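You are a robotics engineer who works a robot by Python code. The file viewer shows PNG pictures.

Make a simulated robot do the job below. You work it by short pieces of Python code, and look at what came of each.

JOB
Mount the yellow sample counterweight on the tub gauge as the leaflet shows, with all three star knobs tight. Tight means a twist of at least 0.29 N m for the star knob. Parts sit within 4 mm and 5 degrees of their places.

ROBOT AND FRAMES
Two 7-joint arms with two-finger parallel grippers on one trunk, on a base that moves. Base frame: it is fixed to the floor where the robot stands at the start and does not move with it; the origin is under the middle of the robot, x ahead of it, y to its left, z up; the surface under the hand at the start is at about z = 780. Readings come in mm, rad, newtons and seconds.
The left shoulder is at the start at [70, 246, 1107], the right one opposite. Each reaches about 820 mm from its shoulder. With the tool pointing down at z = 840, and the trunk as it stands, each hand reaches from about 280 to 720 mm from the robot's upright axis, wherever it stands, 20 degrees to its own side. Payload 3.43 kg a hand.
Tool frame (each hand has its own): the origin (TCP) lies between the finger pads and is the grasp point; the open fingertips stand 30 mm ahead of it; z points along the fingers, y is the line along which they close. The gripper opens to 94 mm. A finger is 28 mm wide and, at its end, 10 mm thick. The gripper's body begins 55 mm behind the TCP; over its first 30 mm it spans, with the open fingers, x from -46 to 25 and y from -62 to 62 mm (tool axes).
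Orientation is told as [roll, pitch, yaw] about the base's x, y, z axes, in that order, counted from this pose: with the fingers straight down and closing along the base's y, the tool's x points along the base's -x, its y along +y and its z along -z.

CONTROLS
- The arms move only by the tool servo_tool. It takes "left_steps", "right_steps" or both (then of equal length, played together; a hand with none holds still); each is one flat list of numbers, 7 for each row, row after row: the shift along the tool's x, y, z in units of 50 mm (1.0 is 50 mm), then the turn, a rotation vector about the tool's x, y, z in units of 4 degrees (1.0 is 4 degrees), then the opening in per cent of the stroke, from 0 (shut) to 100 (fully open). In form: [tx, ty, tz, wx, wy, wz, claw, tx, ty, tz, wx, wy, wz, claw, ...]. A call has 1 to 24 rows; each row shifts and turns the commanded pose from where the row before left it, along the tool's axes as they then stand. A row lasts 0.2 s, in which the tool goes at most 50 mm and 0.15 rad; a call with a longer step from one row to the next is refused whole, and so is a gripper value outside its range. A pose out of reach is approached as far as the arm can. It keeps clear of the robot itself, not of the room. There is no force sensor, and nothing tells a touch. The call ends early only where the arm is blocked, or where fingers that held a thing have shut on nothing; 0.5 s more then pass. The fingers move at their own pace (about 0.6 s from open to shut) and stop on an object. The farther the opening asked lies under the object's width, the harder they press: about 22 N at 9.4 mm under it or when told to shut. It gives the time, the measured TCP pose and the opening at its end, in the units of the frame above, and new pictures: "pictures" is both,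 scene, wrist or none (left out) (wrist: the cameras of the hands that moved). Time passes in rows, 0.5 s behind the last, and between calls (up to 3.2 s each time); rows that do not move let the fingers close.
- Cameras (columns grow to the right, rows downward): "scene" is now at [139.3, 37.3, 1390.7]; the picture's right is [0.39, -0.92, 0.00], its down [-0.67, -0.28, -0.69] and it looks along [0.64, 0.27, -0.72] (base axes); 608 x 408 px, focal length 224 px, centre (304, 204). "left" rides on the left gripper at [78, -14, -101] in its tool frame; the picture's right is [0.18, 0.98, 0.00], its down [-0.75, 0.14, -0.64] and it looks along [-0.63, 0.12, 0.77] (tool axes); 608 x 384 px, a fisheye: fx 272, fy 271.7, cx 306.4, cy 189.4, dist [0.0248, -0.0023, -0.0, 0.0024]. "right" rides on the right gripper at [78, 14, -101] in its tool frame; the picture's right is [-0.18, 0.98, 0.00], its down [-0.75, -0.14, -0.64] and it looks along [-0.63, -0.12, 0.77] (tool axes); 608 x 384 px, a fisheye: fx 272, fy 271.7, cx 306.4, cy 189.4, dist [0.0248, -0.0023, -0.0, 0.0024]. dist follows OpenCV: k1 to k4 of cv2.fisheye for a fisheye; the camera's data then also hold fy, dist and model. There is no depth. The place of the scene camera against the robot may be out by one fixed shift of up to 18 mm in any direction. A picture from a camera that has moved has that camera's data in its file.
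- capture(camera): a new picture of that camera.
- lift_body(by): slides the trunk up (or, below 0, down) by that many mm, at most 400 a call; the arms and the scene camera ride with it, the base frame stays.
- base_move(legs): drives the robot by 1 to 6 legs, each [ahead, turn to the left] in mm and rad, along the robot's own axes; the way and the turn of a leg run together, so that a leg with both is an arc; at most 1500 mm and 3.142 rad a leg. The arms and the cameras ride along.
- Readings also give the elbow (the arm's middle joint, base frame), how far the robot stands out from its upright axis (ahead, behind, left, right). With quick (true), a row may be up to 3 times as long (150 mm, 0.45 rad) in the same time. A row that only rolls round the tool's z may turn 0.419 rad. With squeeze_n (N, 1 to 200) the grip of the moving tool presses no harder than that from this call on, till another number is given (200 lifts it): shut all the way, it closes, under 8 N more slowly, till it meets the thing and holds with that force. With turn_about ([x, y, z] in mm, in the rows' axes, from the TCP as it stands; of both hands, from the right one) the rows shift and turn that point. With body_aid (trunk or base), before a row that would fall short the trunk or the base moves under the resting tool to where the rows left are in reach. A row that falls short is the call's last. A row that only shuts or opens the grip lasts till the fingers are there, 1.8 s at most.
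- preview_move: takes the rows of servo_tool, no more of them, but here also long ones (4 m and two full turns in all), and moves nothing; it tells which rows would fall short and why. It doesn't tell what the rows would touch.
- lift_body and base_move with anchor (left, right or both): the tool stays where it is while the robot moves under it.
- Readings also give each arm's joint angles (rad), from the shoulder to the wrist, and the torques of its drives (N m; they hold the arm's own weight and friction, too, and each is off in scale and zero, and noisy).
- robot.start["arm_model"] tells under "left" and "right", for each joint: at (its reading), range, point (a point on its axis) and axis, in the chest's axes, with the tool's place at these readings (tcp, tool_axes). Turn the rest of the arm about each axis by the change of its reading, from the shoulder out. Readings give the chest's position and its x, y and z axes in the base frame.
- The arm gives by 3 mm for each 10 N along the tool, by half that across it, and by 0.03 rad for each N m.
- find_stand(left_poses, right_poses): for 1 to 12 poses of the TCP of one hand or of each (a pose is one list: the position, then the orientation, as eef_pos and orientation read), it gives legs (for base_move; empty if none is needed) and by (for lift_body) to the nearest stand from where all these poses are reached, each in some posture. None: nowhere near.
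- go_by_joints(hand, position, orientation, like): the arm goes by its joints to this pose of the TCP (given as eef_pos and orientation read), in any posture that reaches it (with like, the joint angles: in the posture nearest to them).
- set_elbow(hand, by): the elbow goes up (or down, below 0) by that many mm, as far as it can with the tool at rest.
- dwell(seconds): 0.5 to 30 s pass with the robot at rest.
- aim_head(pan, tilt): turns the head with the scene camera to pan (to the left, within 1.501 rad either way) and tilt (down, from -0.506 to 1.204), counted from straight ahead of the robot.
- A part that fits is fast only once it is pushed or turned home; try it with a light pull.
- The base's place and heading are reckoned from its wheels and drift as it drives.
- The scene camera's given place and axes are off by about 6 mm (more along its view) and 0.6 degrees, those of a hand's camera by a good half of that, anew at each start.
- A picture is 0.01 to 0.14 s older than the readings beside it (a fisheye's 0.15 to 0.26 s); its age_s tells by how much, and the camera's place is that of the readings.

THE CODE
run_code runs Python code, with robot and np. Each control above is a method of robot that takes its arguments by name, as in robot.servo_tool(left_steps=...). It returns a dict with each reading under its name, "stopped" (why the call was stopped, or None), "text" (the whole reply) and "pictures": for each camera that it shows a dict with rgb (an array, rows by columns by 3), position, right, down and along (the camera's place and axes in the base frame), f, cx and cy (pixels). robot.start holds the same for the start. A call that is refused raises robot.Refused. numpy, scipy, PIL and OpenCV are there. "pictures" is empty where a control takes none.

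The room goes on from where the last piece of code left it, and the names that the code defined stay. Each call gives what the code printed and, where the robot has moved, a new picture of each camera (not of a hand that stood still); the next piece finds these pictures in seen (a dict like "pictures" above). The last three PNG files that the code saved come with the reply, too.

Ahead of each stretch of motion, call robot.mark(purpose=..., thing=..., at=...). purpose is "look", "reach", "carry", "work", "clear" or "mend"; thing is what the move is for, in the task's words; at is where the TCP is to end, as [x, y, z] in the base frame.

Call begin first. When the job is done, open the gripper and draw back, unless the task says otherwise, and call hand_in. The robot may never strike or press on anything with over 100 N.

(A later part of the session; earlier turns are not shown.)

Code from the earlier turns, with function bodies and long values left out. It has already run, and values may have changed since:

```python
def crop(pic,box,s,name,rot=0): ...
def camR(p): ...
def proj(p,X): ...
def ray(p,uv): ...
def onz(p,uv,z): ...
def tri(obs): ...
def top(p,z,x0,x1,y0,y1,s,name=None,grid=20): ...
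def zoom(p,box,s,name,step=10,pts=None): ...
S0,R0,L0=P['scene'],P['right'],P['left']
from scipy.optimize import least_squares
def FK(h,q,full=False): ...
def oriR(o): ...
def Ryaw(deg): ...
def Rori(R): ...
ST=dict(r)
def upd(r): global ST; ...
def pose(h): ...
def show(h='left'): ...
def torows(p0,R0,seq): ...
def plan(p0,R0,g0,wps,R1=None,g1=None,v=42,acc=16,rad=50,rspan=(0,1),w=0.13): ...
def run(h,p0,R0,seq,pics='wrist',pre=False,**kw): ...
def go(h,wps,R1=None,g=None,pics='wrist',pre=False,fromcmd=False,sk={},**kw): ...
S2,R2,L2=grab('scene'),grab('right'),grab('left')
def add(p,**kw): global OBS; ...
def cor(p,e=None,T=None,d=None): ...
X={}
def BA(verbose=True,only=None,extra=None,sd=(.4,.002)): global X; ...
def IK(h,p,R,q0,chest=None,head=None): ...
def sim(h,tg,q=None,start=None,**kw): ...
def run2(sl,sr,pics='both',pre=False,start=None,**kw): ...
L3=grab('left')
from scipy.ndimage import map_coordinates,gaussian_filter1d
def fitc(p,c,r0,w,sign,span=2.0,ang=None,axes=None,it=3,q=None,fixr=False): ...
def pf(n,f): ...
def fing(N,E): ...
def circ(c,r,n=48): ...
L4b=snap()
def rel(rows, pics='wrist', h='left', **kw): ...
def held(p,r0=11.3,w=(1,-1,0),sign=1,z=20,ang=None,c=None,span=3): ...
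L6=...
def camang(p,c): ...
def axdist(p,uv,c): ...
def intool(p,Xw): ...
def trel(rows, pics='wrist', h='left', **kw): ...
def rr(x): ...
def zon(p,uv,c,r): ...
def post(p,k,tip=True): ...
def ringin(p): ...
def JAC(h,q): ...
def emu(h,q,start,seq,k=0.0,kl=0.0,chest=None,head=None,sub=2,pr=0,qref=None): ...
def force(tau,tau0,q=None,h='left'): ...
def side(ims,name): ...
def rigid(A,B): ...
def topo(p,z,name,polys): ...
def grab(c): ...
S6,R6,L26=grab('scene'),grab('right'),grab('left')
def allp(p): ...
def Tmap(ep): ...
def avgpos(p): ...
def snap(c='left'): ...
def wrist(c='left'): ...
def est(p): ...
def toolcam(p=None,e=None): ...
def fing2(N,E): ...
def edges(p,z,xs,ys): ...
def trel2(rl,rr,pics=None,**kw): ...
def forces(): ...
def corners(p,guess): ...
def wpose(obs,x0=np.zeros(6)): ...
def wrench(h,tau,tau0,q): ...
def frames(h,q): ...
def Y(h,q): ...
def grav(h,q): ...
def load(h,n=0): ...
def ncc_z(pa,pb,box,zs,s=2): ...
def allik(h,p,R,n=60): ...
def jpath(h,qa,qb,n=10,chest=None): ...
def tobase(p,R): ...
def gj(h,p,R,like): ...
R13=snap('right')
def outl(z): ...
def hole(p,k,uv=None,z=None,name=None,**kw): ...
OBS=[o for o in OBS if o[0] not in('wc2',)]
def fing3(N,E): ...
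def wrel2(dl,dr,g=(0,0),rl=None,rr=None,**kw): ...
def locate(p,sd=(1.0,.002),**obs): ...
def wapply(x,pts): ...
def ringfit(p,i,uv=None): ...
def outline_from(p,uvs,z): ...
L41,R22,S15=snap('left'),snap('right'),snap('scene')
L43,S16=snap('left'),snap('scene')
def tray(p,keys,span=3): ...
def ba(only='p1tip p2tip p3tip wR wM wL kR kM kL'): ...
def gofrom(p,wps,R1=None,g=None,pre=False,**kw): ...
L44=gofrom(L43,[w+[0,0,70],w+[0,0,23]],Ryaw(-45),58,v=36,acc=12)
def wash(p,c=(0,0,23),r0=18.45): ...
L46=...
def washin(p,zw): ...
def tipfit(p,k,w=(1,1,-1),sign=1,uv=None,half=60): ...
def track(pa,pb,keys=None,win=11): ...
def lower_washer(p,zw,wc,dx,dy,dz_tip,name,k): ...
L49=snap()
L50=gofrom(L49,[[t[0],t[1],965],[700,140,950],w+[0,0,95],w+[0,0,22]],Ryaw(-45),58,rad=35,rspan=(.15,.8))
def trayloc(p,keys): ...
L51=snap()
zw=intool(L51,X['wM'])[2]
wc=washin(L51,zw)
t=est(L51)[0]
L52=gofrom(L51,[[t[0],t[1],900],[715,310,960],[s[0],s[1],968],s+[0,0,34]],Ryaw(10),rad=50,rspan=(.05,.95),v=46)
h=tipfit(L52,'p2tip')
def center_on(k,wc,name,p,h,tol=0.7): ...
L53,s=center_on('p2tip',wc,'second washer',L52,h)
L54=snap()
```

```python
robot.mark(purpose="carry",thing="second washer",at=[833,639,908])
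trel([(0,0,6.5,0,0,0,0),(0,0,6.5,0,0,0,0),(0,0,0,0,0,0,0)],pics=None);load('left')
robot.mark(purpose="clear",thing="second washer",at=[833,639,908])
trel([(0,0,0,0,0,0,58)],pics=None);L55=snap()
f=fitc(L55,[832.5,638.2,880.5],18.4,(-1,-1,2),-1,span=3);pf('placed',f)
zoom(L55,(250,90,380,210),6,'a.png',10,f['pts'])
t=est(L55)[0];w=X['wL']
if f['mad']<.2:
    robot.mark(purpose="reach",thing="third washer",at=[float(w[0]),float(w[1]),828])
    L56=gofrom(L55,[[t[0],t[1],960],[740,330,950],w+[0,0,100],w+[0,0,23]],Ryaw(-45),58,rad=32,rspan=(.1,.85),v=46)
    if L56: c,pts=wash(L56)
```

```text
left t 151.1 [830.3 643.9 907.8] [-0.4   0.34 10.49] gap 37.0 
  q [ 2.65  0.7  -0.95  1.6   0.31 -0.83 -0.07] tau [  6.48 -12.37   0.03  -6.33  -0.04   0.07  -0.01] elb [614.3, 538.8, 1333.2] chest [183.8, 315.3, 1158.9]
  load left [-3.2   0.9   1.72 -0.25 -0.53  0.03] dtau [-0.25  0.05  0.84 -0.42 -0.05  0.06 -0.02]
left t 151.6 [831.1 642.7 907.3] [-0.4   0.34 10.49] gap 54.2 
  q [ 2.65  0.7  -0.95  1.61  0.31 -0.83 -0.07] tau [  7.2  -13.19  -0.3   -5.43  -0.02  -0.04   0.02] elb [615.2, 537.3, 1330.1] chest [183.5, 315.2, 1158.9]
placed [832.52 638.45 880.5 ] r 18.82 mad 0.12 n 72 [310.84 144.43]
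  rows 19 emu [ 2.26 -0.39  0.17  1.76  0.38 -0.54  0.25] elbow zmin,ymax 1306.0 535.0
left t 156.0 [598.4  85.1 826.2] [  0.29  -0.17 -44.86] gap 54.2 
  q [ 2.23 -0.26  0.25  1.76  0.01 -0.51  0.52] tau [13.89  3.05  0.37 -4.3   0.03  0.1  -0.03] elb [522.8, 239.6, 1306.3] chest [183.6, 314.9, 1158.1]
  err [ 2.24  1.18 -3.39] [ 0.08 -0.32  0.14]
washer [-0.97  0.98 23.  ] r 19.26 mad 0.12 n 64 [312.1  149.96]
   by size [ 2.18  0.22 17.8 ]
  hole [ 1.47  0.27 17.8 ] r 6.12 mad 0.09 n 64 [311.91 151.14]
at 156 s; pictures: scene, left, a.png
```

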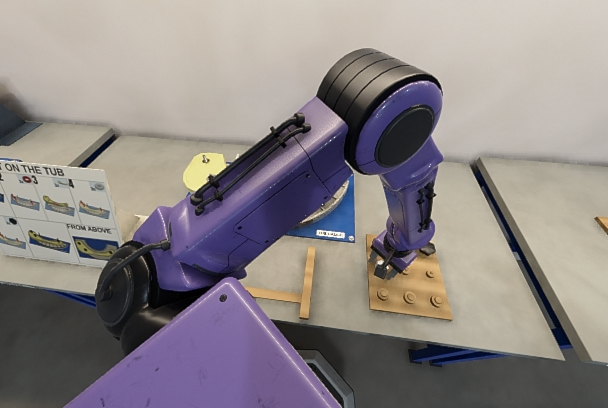

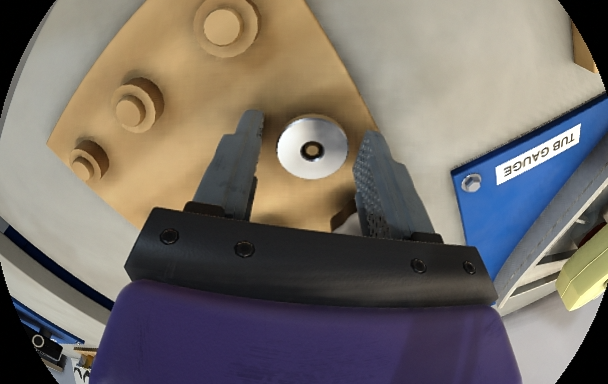

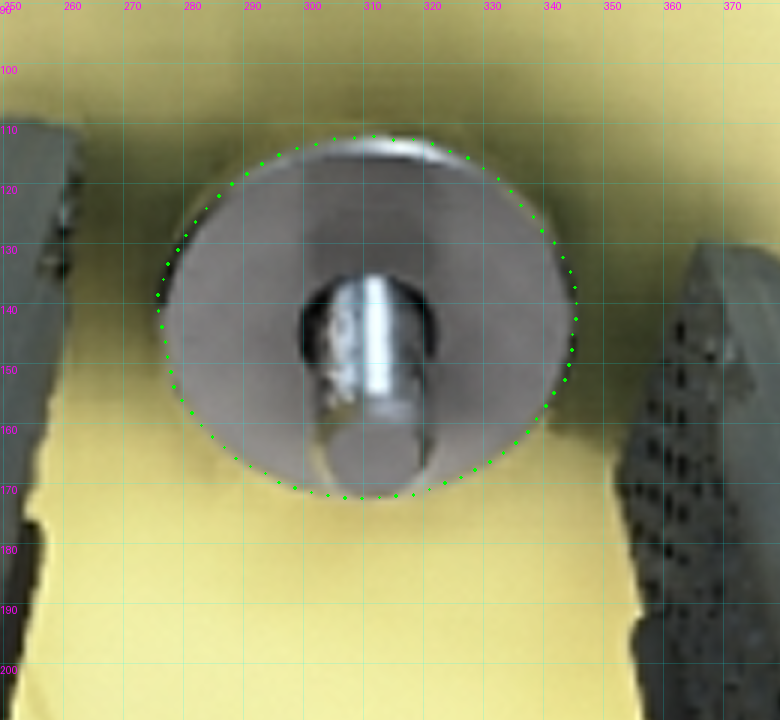

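```python
add(L56,wL=(311.9,151.1),blueNR=(450.5,171.3),trayNR=(47.5,143.5));locate(L56,wL=(311.9,151.1));w0=intool(L56,X['wL']);print(w0)
robot.mark(purpose="reach",thing="third washer",at=[596,84,828])
trel([(w0[0],w0[1],float(np.clip(w0[2]-21.7,-3,3)),0,0,0,50),(0,0,0,0,0,0,50),(0,0,0,0,0,0,0)],pics=None)
add(L56,wL=None,blueNR=None,trayNR=None)
L57=snap();c,pts=wash(L57);g=fitc(L57,X['wL'],6.2,(1,1,1),1,span=2.5);locate(L57,wL=g['uv']);zw=intool(L57,X['wL'])[2];print(zw);wc=washin(L57,zw)
t=est(L57)[0];s=X['p3tip']
if 33<ST['left_finger_gap']<40:
    robot.mark(purpose="carry",thing="third washer",at=[float(s[0]),float(s[1]),908])
    L58=gofrom(L57,[[t[0],t[1],900],[740,330,960],[s[0],s[1],975],s+[0,0,37]],Ryaw(10),rad=50,rspan=(.05,.95),v=46)
    h=tipfit(L58,'p3tip');print('stud in tool',intool(L58,h['c']),intool(L58,s))
    zoom(L58,(250,80,380,195),7,'a.png',10,np.vstack([h['pts'],proj(cor(L58),np.vstack([circ(s,4.9,16),circ([s[0],s[1],875],13.4,32)]))]))
```

```text
loc left [-0.97  0.58 -0.72] [0. 0. 0.] [-0.  -0.1]
[ 0.6   0.9  18.97]
left t 157.4 [597.1  87.6 830. ] [  0.23  -0.23 -44.86] gap 37.0 
  q [ 2.24 -0.26  0.26  1.77  0.01 -0.52  0.52] tau [13.73  3.23  0.65 -4.19 -0.07  0.03  0.03] elb [524.5, 240.6, 1306.9] chest [183.8, 315.1, 1158.1]
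washer [-0.38  0.11 23.  ] r 18.78 mad 0.10 n 68 [310.76 148.74]
   by size [ 0.92 -0.19 20.84]
  hole [ 0.23 -0.14 20.84] r 6.06 mad 0.09 n 70 [310.6  149.86]
loc left [-0.65  0.59 -0.54] [ 0.  0. -0.] [ 0.  -0.1]
23.07986832908051
far edge [-0.92  0.16 23.08] r 18.40 mad 0.09 n 31 [310.64 149.51]
  rows 20 emu [ 2.57  1.02 -0.67  0.97  0.1  -1.27  0.21] elbow zmin,ymax 1259.0 593.0
left t 162.0 [922.  700.1 935.7] [ 0.06  0.11 10.37] gap 37.0 
  q [ 2.51  0.99 -0.73  0.97  0.23 -1.26  0.15] tau [  6.89 -13.99   0.99  -8.09   0.09  -0.07  -0.01] elb [642.0, 580.6, 1260.9] chest [183.9, 315.4, 1158.4]
  err [-2.7   5.34 -0.18] [0.04 0.12 0.37]
tip [924.89 694.13 898.88] r 4.40 mad 0.09 n 21 [307.04 135.  ]
stud in tool [-0.12 -1.62 36.48] [-0.05 -0.97 36.48]
at 162 s; pictures: scene, left, a.png
```

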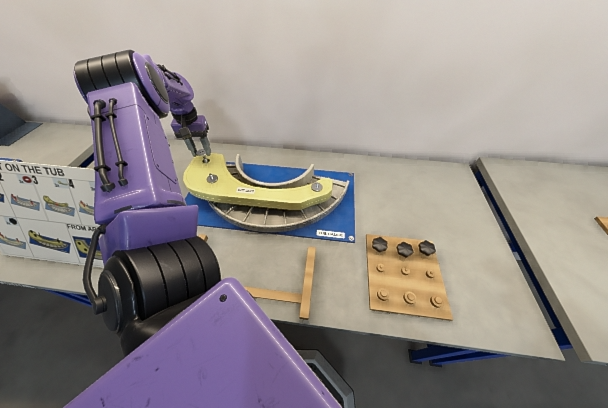

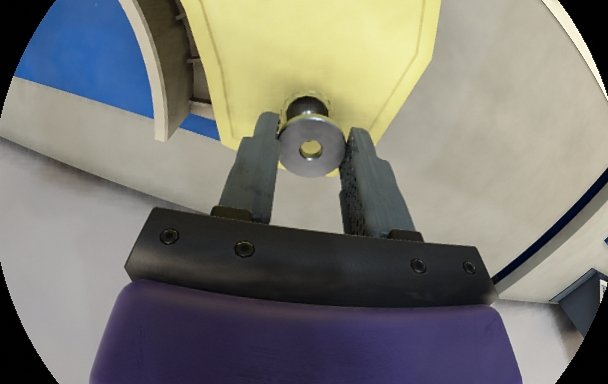

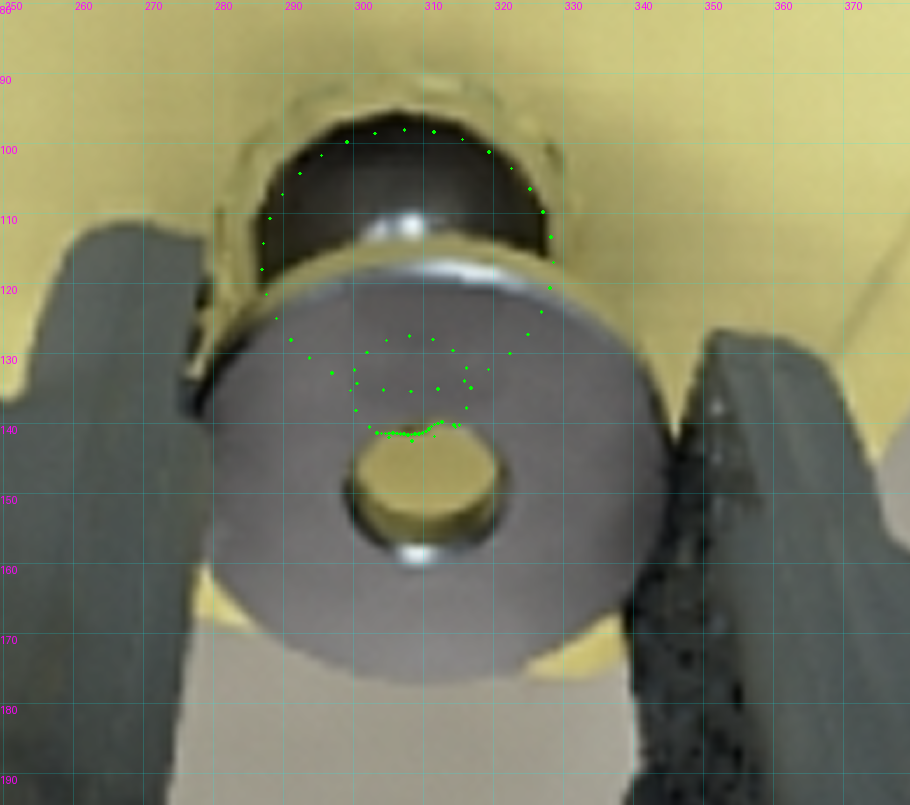

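```python
robot.mark(purpose="carry",thing="third washer",at=[925,695,908])
trel([(0.7,-1.6,6,0,0,0,0)],pics=None);L59=snap();h=tipfit(L59,'p3tip',uv=(310.5,141));s=intool(L59,h['c']);print(s,s-wc)
ims=[zoom(L59,(260,90,360,200),6,None,10,h['pts'])]
if np.hypot(*(s-wc)[:2])<1.4:
    d1=s[2]-zw+1
    trel([((s[0]-wc[0])*.65,(s[1]-wc[1])*.7,1,0,0,0,0),(0,0,(d1-1)/2,0,0,0,0),(0,0,(d1-1)/2,0,0,0,0)],pics=None);load('left');L60=snap();ims.append(zoom(L60,(260,90,360,200),6,None,10))
side(ims,'a.png')
```

```text
left t 162.7 [922.9 697.7 930.2] [ 0.06  0.11 10.37] gap 37.0 
  q [ 2.49  0.99 -0.72  0.97  0.23 -1.24  0.15] tau [  6.85 -13.89   1.15  -7.86   0.13  -0.12   0.04] elb [639.2, 580.7, 1258.9] chest [184.1, 315.3, 1158.4]
tip [924.51 694.08 898.88] r 4.40 mad 0.10 n 31 [311.49 141.05]
[-0.33  0.94 31.23] [0.59 0.78 8.15]
left t 163.7 [920.4 699.8 920.3] [ 0.06  0.17 10.37] gap 37.0 
  q [ 2.47  1.   -0.71  0.97  0.22 -1.23  0.14] tau [  7.27 -13.49   0.88  -8.04  -0.12   0.    -0.01] elb [638.2, 583.3, 1254.8] chest [184.1, 315.3, 1158.4]
  load left [-4.04 -1.07  0.29  0.08 -0.76  0.02] dtau [ 0.14  0.2   0.52 -0.83 -0.12 -0.01 -0.02]
at 164 s; pictures: scene, left, a.png
```

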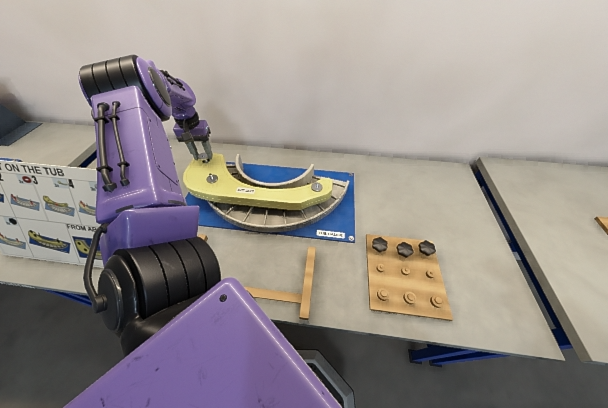

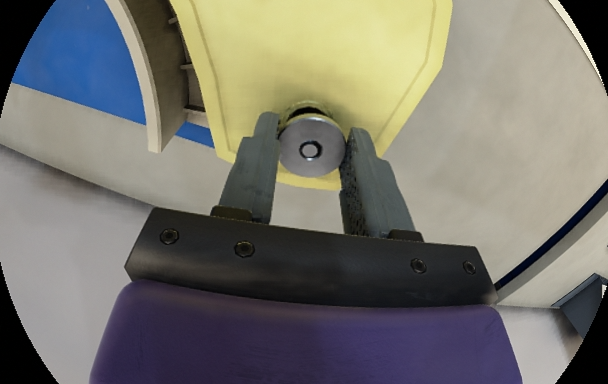

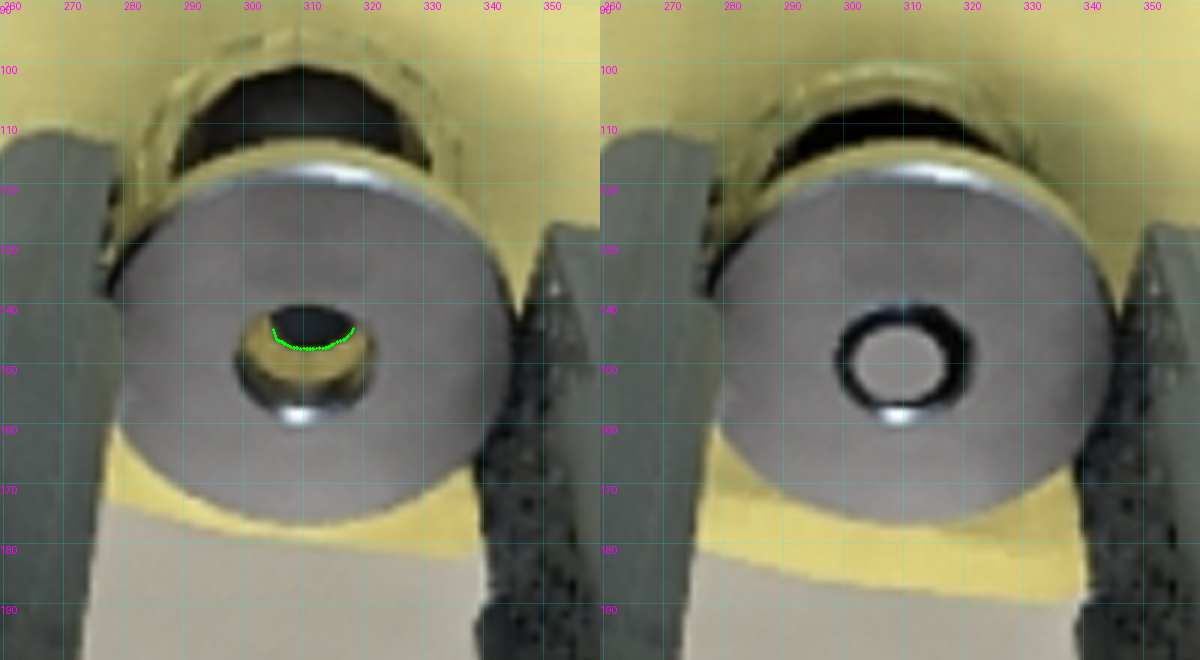

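```python
robot.mark(purpose="carry",thing="third washer",at=[925,695,908])
trel([(0,-0.3,6,0,0,0,0),(0,0,6.5,0,0,0,0),(0,0,0,0,0,0,0)],pics=None);load('left')
robot.mark(purpose="clear",thing="third washer",at=[925,695,908])
trel([(0,0,0,0,0,0,66)],pics=None);L61=snap()
f=fitc(L61,[924.5,694.2,880.5],18.4,(-1,-1,2),-1,span=3);pf('placed',f)
zoom(L61,(250,90,380,210),6,'a.png',10,f['pts'])
side([top(cor(p),815,630,700,45,115,6,None,10) for p in (L43,L50,L46)],'b.png')
side([zoom(L50,(420,140,510,230),7,None,10),zoom(R13,(70,310,140,380),7,None,10)],'c.png')
```

```text
left t 164.4 [921.4 699.5 909.3] [ 0.06  0.11 10.37] gap 37.0 
  q [ 2.44  1.02 -0.68  0.96  0.21 -1.21  0.13] tau [  7.45 -13.85   0.72  -7.37  -0.08   0.09  -0.08] elb [643.1, 584.9, 1248.7] chest [184.3, 315.8, 1158.6]
  load left [-0.96  0.7  -0.06 -0.23 -0.04  0.09] dtau [ 0.27 -0.54  0.38 -0.21 -0.08  0.08 -0.09]
left t 165.0 [921.1 699.  909.3] [ 0.06  0.11 10.37] gap 61.9 
  q [ 2.44  1.02 -0.68  0.96  0.21 -1.21  0.13] tau [  6.86 -13.31   0.82  -7.67   0.04  -0.09   0.07] elb [642.2, 582.5, 1248.2] chest [184.0, 315.7, 1158.6]
placed [924.46 695.68 880.5 ] r 18.96 mad 0.10 n 72 [311.8 145.6]
at 165 s; pictures: scene, left, a.png, b.png, c.png
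```

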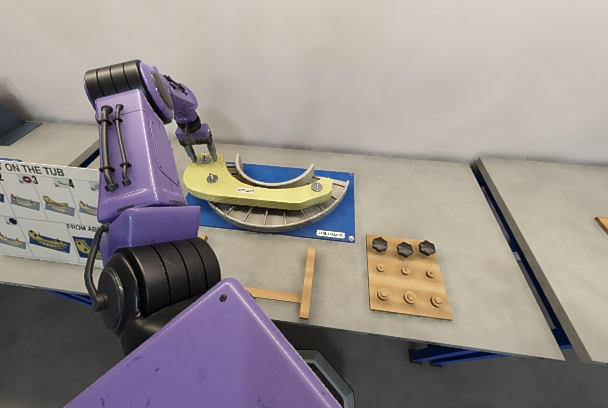

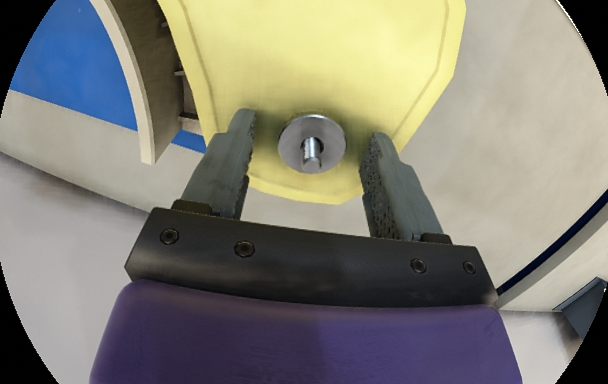

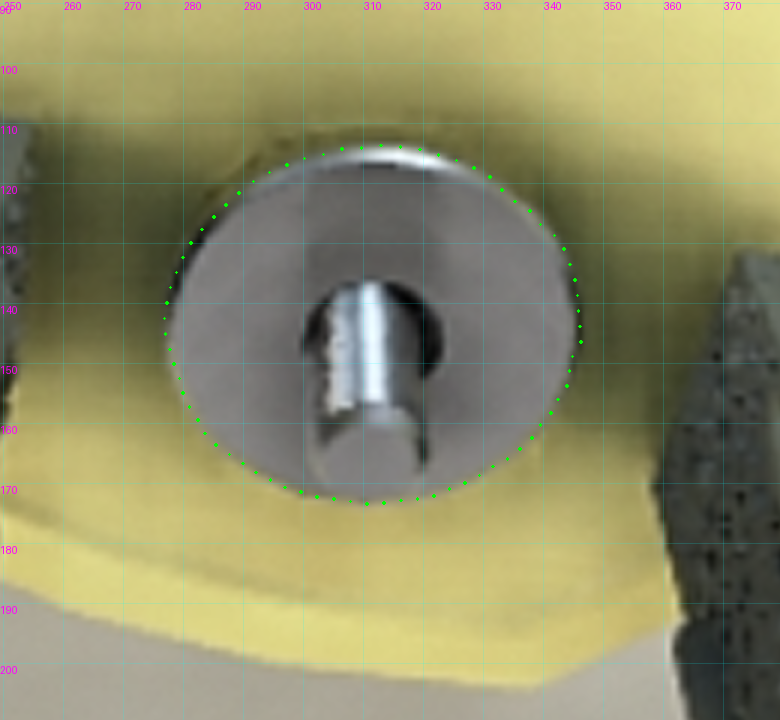

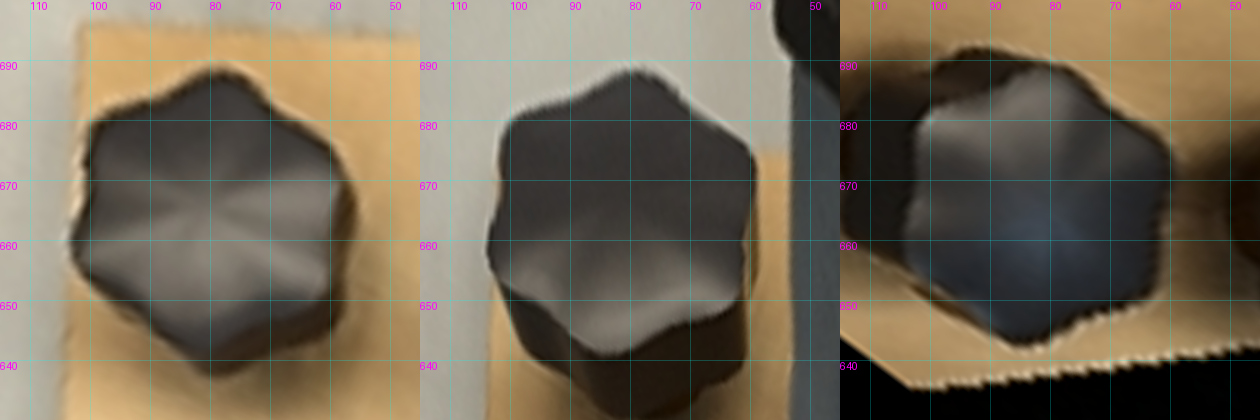

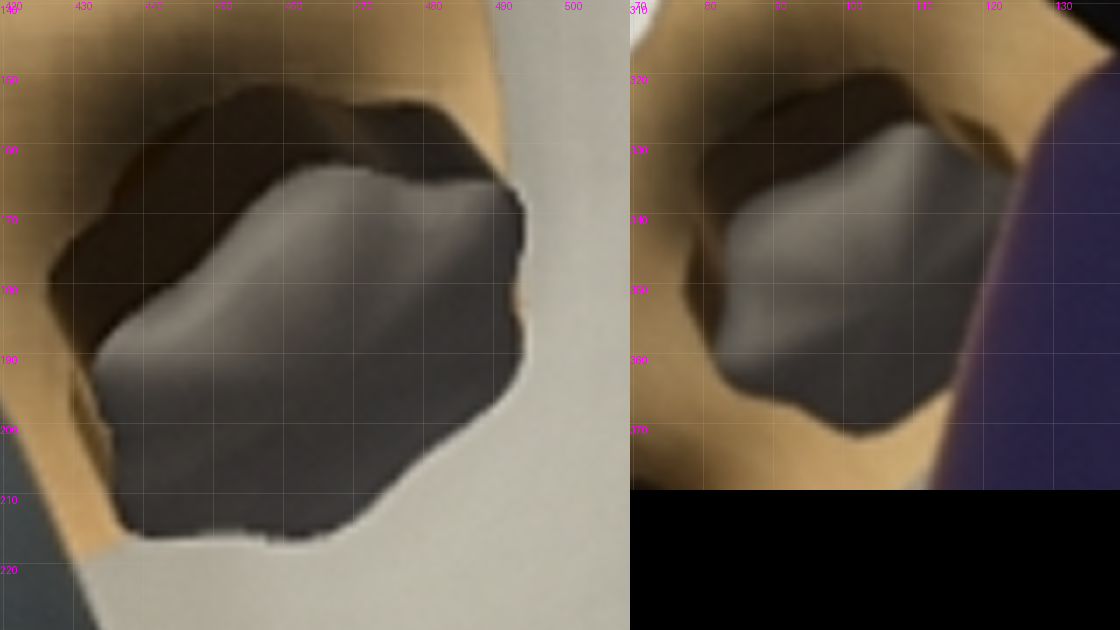

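```python
KR,KA=22.0,1.5
def star(c,phi,n=72,ex=(1,0,0),ey=(0,1,0)):
    A=np.linspace(0,2*np.pi,n,endpoint=False);r=KR+KA*np.cos(6*(A-np.radians(phi)));return np.array(c)+np.outer(r*np.cos(A),ex)+np.outer(r*np.sin(A),ey)
def fitstar(p,c,q=None,free=False,half=100,span=5,skip=None):
    q=cor(p) if q is None else q;c=np.array(c,float);img=p['rgb'].astype(float)@[1,1,.3]
    d=q['position']-c;a0=np.arctan2(d[1],d[0]);rel=np.radians(np.arange(-180,180,3.));far=np.abs(rel)>np.radians(180-half);near=np.abs(rel)<np.radians(55)
    A=a0+rel;use=far|near
    if skip is not None: use&=~skip(A)
    A=A[use];sg=np.where(far,1,-1)[use];D=np.c_[np.cos(A),np.sin(A),0*A];base=np.full(len(A),KR)
    for it in range(3):
        sp=span if it==0 else 1.8;t=np.arange(-sp-.6,sp+.61,.1);uv=proj(q,c+D[:,None]*(base[:,None]+t)[...,None])
        g=sg[:,None]*gaussian_filter1d(map_coordinates(img,[uv[...,1],uv[...,0]],order=3,mode='nearest'),3,axis=1,order=1)[:,6:-6]
        rr=base+t[6:-6][g.argmax(1)];pts=D[:,:2]*rr[:,None]
        def rs(x):
            v=pts-x[:2];return np.hypot(*v.T)-((x[3] if free else KR)+(x[4] if free else KA)*np.cos(6*(np.arctan2(v[:,1],v[:,0])-x[2])))
        s=min((least_squares(rs,[0,0,np.radians(f0),KR,KA],loss='cauchy',f_scale=.25) for f0 in range(0,60,15)),key=lambda s:s.cost)
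        x=s.x.copy()
        if free and x[4]<0: x[2]+=np.pi/6;x[4]*=-1
        P3=c+np.c_[pts,0*rr];c=c+[x[0],x[1],0];base=x[3]+x[4]*np.cos(6*(A-x[2]))
    phi=(np.degrees(x[2])+30)%60-30
    print('  star',c,'phi %.1f r %.2f a %.2f mad %.2f'%(phi,x[3],x[4],np.median(abs(s.fun))));return dict(c=c,phi=phi,r=x[3],uv=proj(q,c),pts=proj(q,P3),mad=np.median(abs(s.fun)))
OBS=[o for o in OBS if o[0] not in('kR','kM','kL')];ims=[];PH={}
for k,ps in (('kL',(L43,L44,L50,L3,L4b,L46,L6,R6,L2)),('kM',(L43,L44,R6,R22,L2)),('kR',(L43,R6,R0,L2))):
    print(k);PH[k]=[]
    for p in ps:
        f=fitstar(p,[*X[k][:2],815],free=True)
        if f['mad']<.3: add(p,**{k:f['uv']});PH[k].append(f['phi'])
        if p in (L43,) if False else (p is L44 or p is L43): u,v=f['uv'].round();ims.append(zoom(p,(u-40,v-40,u+40,v+40),3.5,None,100,f['pts']))
side(ims,'a.png');ba('kR kM kL p1tip p2tip p3tip');print({k:np.median(v) for k,v in PH.items()})
zoom(L4b,(440,170,590,260),8,'b.png',100,proj(cor(L4b),np.vstack([star(X['kL'],-5),star(X['kL']-[0,0,14],-5),circ([*X['kL'][:2],787],17)])))
```

```text
kL
  star [664.92  80.63 815.  ] phi -7.9 r 22.13 a 1.56 mad 0.19
  star [664.66  80.93 815.  ] phi -7.8 r 22.19 a 1.62 mad 0.10
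  star [664.64  81.29 815.  ] phi -7.7 r 22.21 a 1.55 mad 0.10
  star [664.67  81.04 815.  ] phi -8.4 r 22.16 a 1.54 mad 0.11
  star [665.17  81.88 815.  ] phi -7.9 r 22.43 a 1.48 mad 0.19
  star [665.69  81.97 815.  ] phi -7.5 r 22.20 a 1.62 mad 0.12
  star [666.23  82.09 815.  ] phi -7.6 r 22.14 a 1.63 mad 0.11
  star [667.58  82.14 815.  ] phi -4.9 r 20.02 a 0.79 mad 0.43
  star [665.4   80.93 815.  ] phi -7.6 r 22.19 a 1.56 mad 0.19
kM
  star [656.22   8.04 815.  ] phi 4.0 r 20.04 a 1.22 mad 0.30
  star [653.74   8.12 815.  ] phi 3.5 r 22.20 a 1.54 mad 0.10
  star [653.78   7.45 815.  ] phi 2.9 r 21.71 a 1.37 mad 0.30
  star [654.08   8.79 815.  ] phi 3.6 r 22.12 a 1.57 mad 0.13
  star [654.6    8.01 815.  ] phi 3.7 r 22.27 a 1.51 mad 0.20
kR
  star [666.42 -60.09 815.  ] phi -2.1 r 20.06 a 1.52 mad 0.43
  star [664.   -60.06 815.  ] phi -1.8 r 22.02 a 1.19 mad 0.21
  star [665.75 -58.93 815.  ] phi -2.7 r 21.54 a 1.33 mad 0.21
  star [665.07 -59.6  815.  ] phi -1.9 r 22.18 a 1.42 mad 0.26
rms 0.2891785975226628
scene [ 6.42  3.32 17.34] [-0.15  0.36  0.38]
left [-2.93  2.89  2.75] [-0.33  0.45 -0.24]
right [ 0.62 -1.98 -1.33] [-0.21  0.22 -0.15]
ep 0 [ 2.67 -2.08] -0.4608362807185197
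ep 2 [ 0.44 -0.83] -0.24095357069890583
ep 3 [-0.17 -0.09] -0.3542471158543754
p1tip [822.14 283.76 898.81]
p2tip [833.01 638.9  899.  ]
p3tip [924.73 694.77 898.93]
kL [665.26  81.4  814.78]
kM [654.66   8.23 814.77]
kR [664.91 -59.49 814.82]
  big p3tip left [ 770.9  283.  1140.4] [1.52 0.55]
  big blueNR left [515.1 -52.8 826.7] [ 0.9  -1.08]
  big kM left [ 592.9  -52.9 1005.8] [-0.57 -1.17]
{'kL': np.float64(-7.752457856513383), 'kM': np.float64(3.550989435083011), 'kR': np.float64(-1.8740859777396537)}
at 165 s; pictures: a.png, b.png
```

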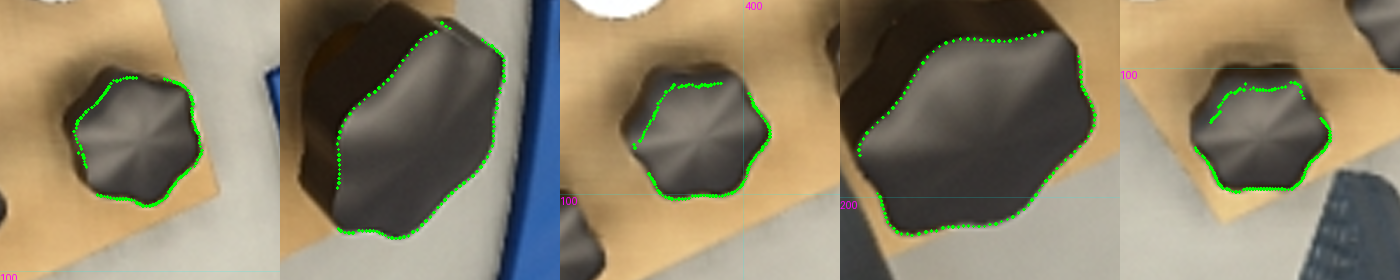

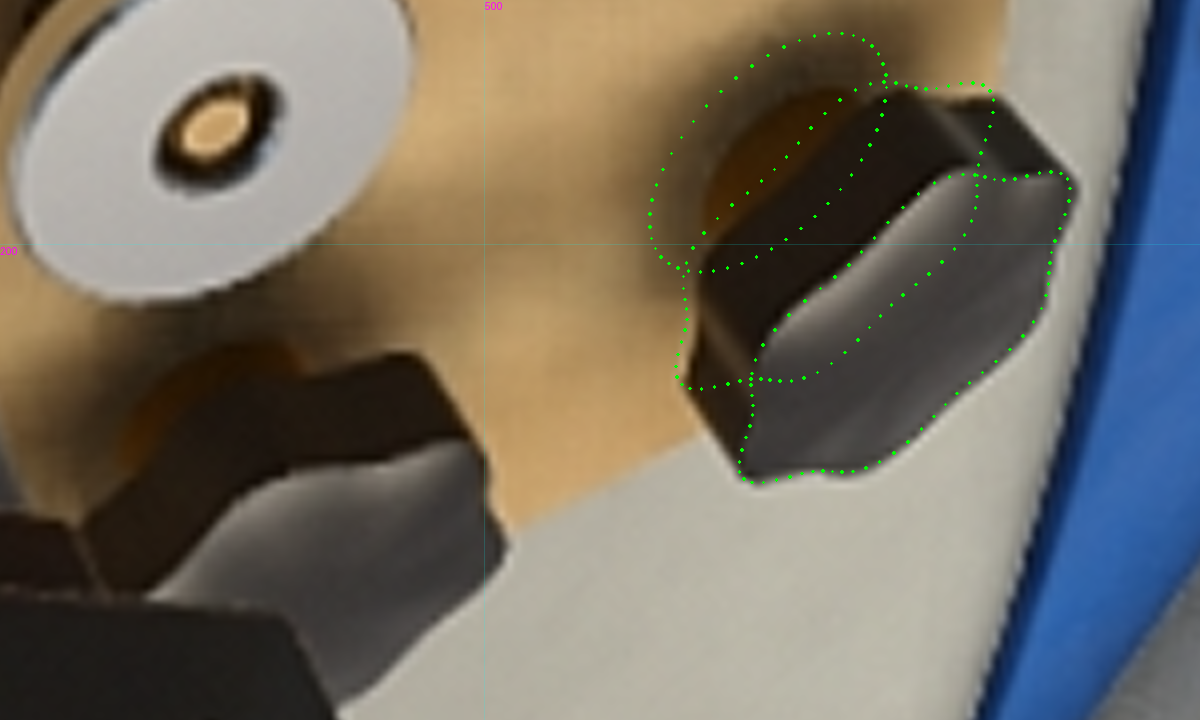

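```python
KR,KA=22.2,1.57;PH={k:float(np.median(v)) for k,v in PH.items()}
t=est(L61)[0];w=X['kR']
robot.mark(purpose="reach",thing="first star knob",at=[float(w[0]),float(w[1]),827])
L62=gofrom(L61,[[t[0],t[1],965],[790,320,955],w+[0,0,100],w+[0,0,14]],Ryaw(PH['kR']+60),66,rad=32,rspan=(.1,.85),v=47)
def knobin(p,z,q=None):
    q=toolcam(p);f=fitstar(p,[0,0,z],q=q,half=60,span=4,skip=lambda A:np.abs(np.sin(A))>.8);return f
if L62:
    f=knobin(L62,intool(L62,w)[2]);zoom(L62,(230,90,400,240),6,'a.png',10,np.vstack([f['pts']]))
```

```text
rows 23 emu [ 1.77 -0.4  -0.01  0.79  0.42 -1.14  2.38] elbow zmin,ymax 1184.0 581.0
left t 170.1 [670.5 -57.8 827.6] [ 0.   -0.11 58.61] gap 61.9 
  q [ 1.76 -0.31  0.21  0.79  0.13 -1.14  2.48] tau [17.82  1.6   0.37 -6.85 -0.03  0.12 -0.05] elb [546.3, 205.5, 1181.1] chest [183.9, 315.5, 1158.1]
  err [ 5.59  1.69 -1.22] [ 0.1  -0.06  0.49]
  star [ 0.76  3.89 13.19] phi 1.5 r 22.20 a 1.57 mad 0.10
at 170 s; pictures: scene, left, a.png
```

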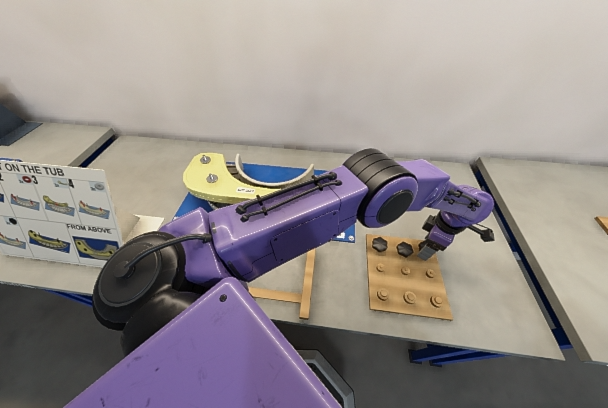

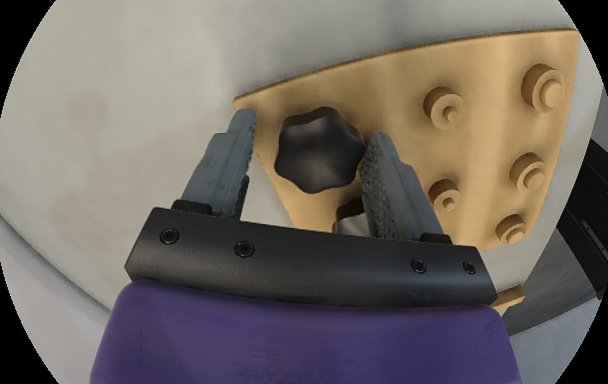

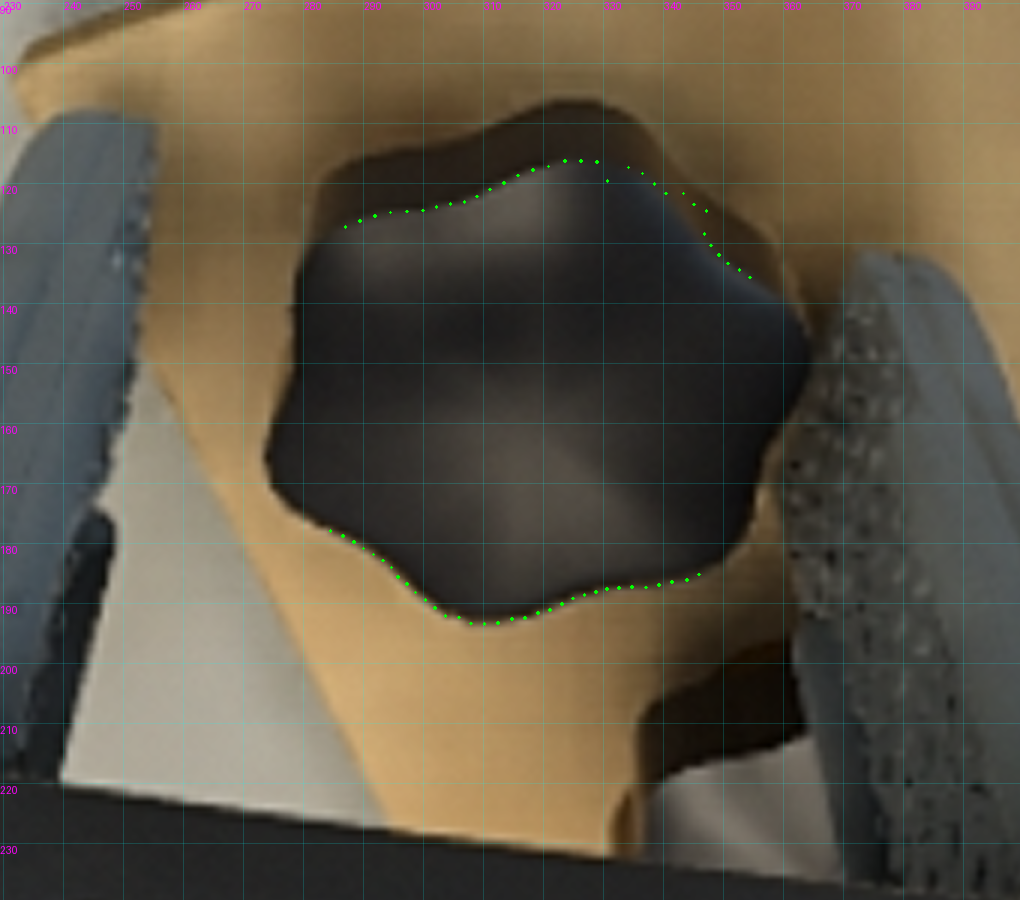

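```python
def knob3(p,z,open_=True):
    q=toolcam(p);f=fitstar(p,[0,0,z],q=q,half=60,span=4,skip=lambda A:np.abs(np.sin(A))>.8)
    img=p['rgb'].astype(float)@[1,1,.3];c=f['c'];ph=np.radians(f['phi']);o=q['position']
    A=np.radians(np.r_[np.arange(110,251,2.)] if open_ else np.arange(124,237,2.));A2=np.radians(np.arange(-56,57,2.));E=[]
    for AA,dz in ((A,0),(A2,12)):
        D=np.c_[np.cos(AA),np.sin(AA),0*AA];base=KR+KA*np.cos(6*(AA-ph));t=np.arange(-2.1,2.11,.05)
        uv=proj(q,c+[0,0,dz]+D[:,None]*(base[:,None]+t)[...,None]);g=gaussian_filter1d(map_coordinates(img,[uv[...,1],uv[...,0]],order=3),6,axis=1,order=1)[:,12:-12]
        E.append((np.array([ray(q,u) for u in uv[np.arange(len(AA)),g.argmax(1)+12]]),dz))
    def rs(x):
        r=[]
        for d,dz in E:
            v=(o+d*((x[2]+dz-o[2])/d[:,2])[:,None])[:,:2]-x[:2];r.append(np.hypot(*v.T)-KR-KA*np.cos(6*(np.arctan2(v[:,1],v[:,0])-x[3])))
        return np.concatenate(r)
    s=least_squares(rs,[*c,ph],loss='cauchy',f_scale=.15);s2=least_squares(lambda x:rs([x[0],x[1],z,x[2]]),[c[0],c[1],ph],loss='cauchy',f_scale=.15)
    print('  knob by size',s.x[:3],'phi %.1f mad %.2f'%(np.degrees(s.x[3]),np.median(abs(s.fun))),'| at z',s2.x[:2],'mad %.2f'%np.median(abs(s2.fun)))
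    return np.array([s2.x[0],s2.x[1],z]),np.degrees(s2.x[2]),s.x[:3]
c,ph,c2=knob3(L62,13.2)
robot.mark(purpose="reach",thing="first star knob",at=[665,-59.5,827])
trel([(c[0],c[1],0.5,0,0,ph,60),(0,0,0,0,0,0,60),(0,0,0,0,0,0,0)],pics=None)
L63=snap();zk=intool(L63,X['kR'])[2];kc,ph,c2=knob3(L63,zk,False);load('left')
Ra=snap('right');u,v=proj(cor(Ra),X['kR']).round();zoom(Ra,(u-35,v-30,u+45,v+30),12,'a.png',100)
```

```text
star [ 0.75  3.89 13.2 ] phi 1.5 r 22.20 a 1.57 mad 0.10
  knob by size [ 0.33  3.84 13.8 ] phi 1.2 mad 0.07 | at z [0.69 3.78] mad 0.12
left t 171.7 [666.  -56.2 828. ] [ 0.   -0.06 57.64] gap 45.3 
  q [ 1.78 -0.31  0.21  0.83  0.12 -1.12  2.47] tau [17.26  1.39  0.69 -6.9  -0.02  0.08  0.  ] elb [546.9, 209.1, 1187.0] chest [183.5, 314.7, 1158.0]
  star [ 0.14  0.28 13.06] phi 0.3 r 22.20 a 1.57 mad 0.10
  knob by size [ 0.35  0.17 12.69] phi 0.0 mad 0.08 | at z [0.12 0.2 ] mad 0.09
  load left [-0.2   1.74  1.48 -0.25  0.02  0.01] dtau [-0.62 -0.42  0.12 -0.02 -0.02  0.07 -0.01]
at 172 s; pictures: scene, left, a.png
```

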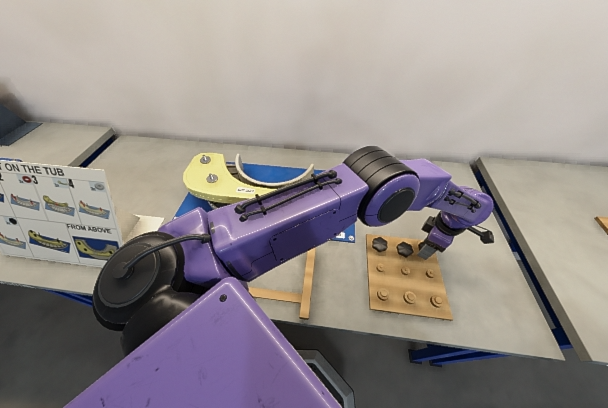

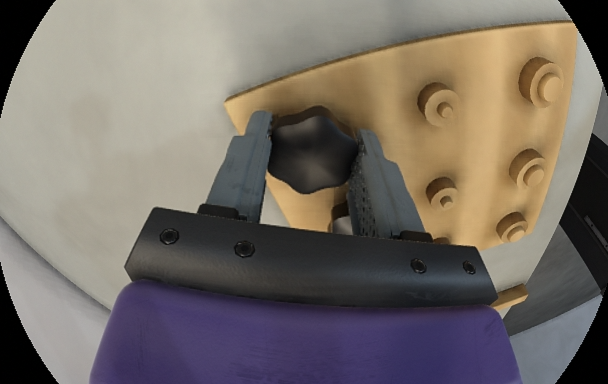

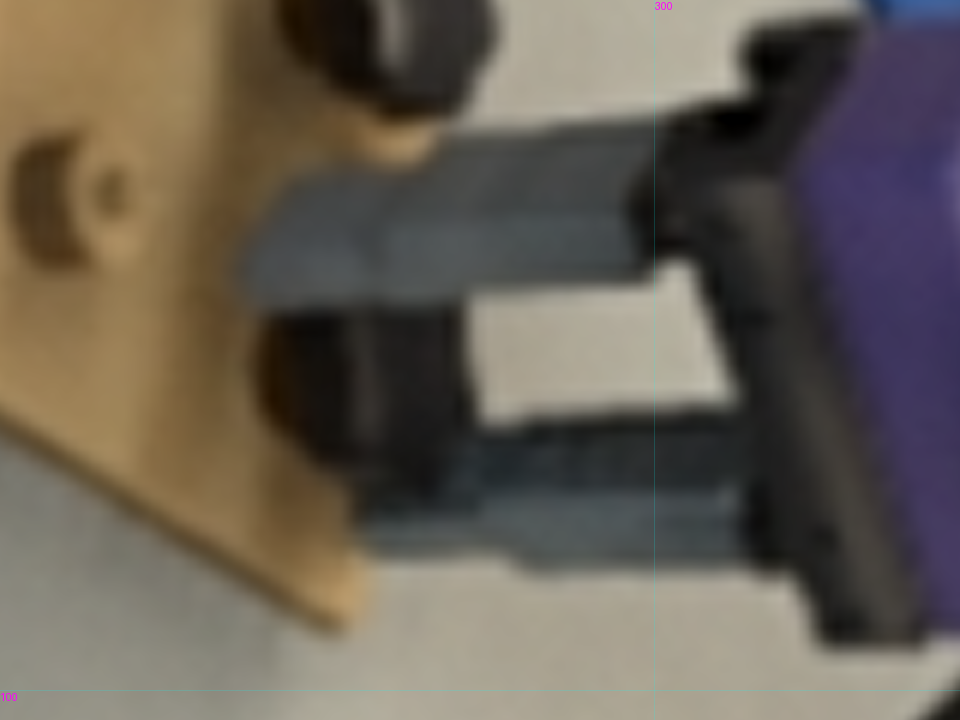

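```python
t=est(L63)[0];s=X['p1tip']
robot.mark(purpose="carry",thing="first star knob",at=[float(s[0]),float(s[1]),940])
L64=gofrom(L63,[[t[0],t[1],900],[730,90,985],[s[0],s[1],996]],Ryaw(100),rad=45)
Rb,Sb=snap('right'),snap('scene')
t=est(L64)[0]
kk=[t-[0,0,zk+d] for d in (0,12,28.5)]
ims=[]
for p in (Rb,Sb):
    u,v=proj(cor(p),kk[1]).round();print(u,v);ims.append(zoom(p,(u-22,v-22,u+22,v+22),14,None,100,proj(cor(p),kk)))
side(ims,'a.png')
WO={}
for k,p in (('1',L49),('2',L55),('3',L61)):
    f=fitc(p,[*X['p%stip'%k][:2],880.3],18.9,(-1,-1,2),-1,span=3);WO[k]=f;print(k,f['c'],f['r'])
side([top(cor(p),880.3,WO[k]['c'][0]-22,WO[k]['c'][0]+22,WO[k]['c'][1]-22,WO[k]['c'][1]+22,10,None,0) for k,p in (('1',L49),('2',L55),('3',L61))],'c.png')
zoom(L64,(255,45,365,135),9,'b.png',10,proj(cor(L64),np.vstack([circ(s,4.4,16),circ([s[0],s[1],880.3],18.9)])))
```

```text
rows 14 emu [ 2.59  0.26 -0.21  1.69  0.14 -1.01  2.5 ] elbow zmin,ymax 1193.0 407.0
left t 175.2 [825.  288.4 996.7] [  0.06   0.11 100.1 ] gap 45.3 
  q [ 2.6   0.27 -0.22  1.68  0.13 -1.02  2.49] tau [13.4  -4.93  0.88 -6.83  0.04  0.04  0.02] elb [578.6, 407.7, 1380.2] chest [183.5, 314.6, 1157.7]
  err [2.86 4.64 0.7 ] [-0.12  0.04  0.1 ]
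377.0 -20.0
317.0 164.0
1 [824.02 283.6  880.3 ] 18.894073634862238
2 [832.57 638.59 880.3 ] 18.88271086352283
3 [924.54 695.81 880.3 ] 19.007840208123643
at 175 s; pictures: scene, left, a.png, c.png, b.png
```

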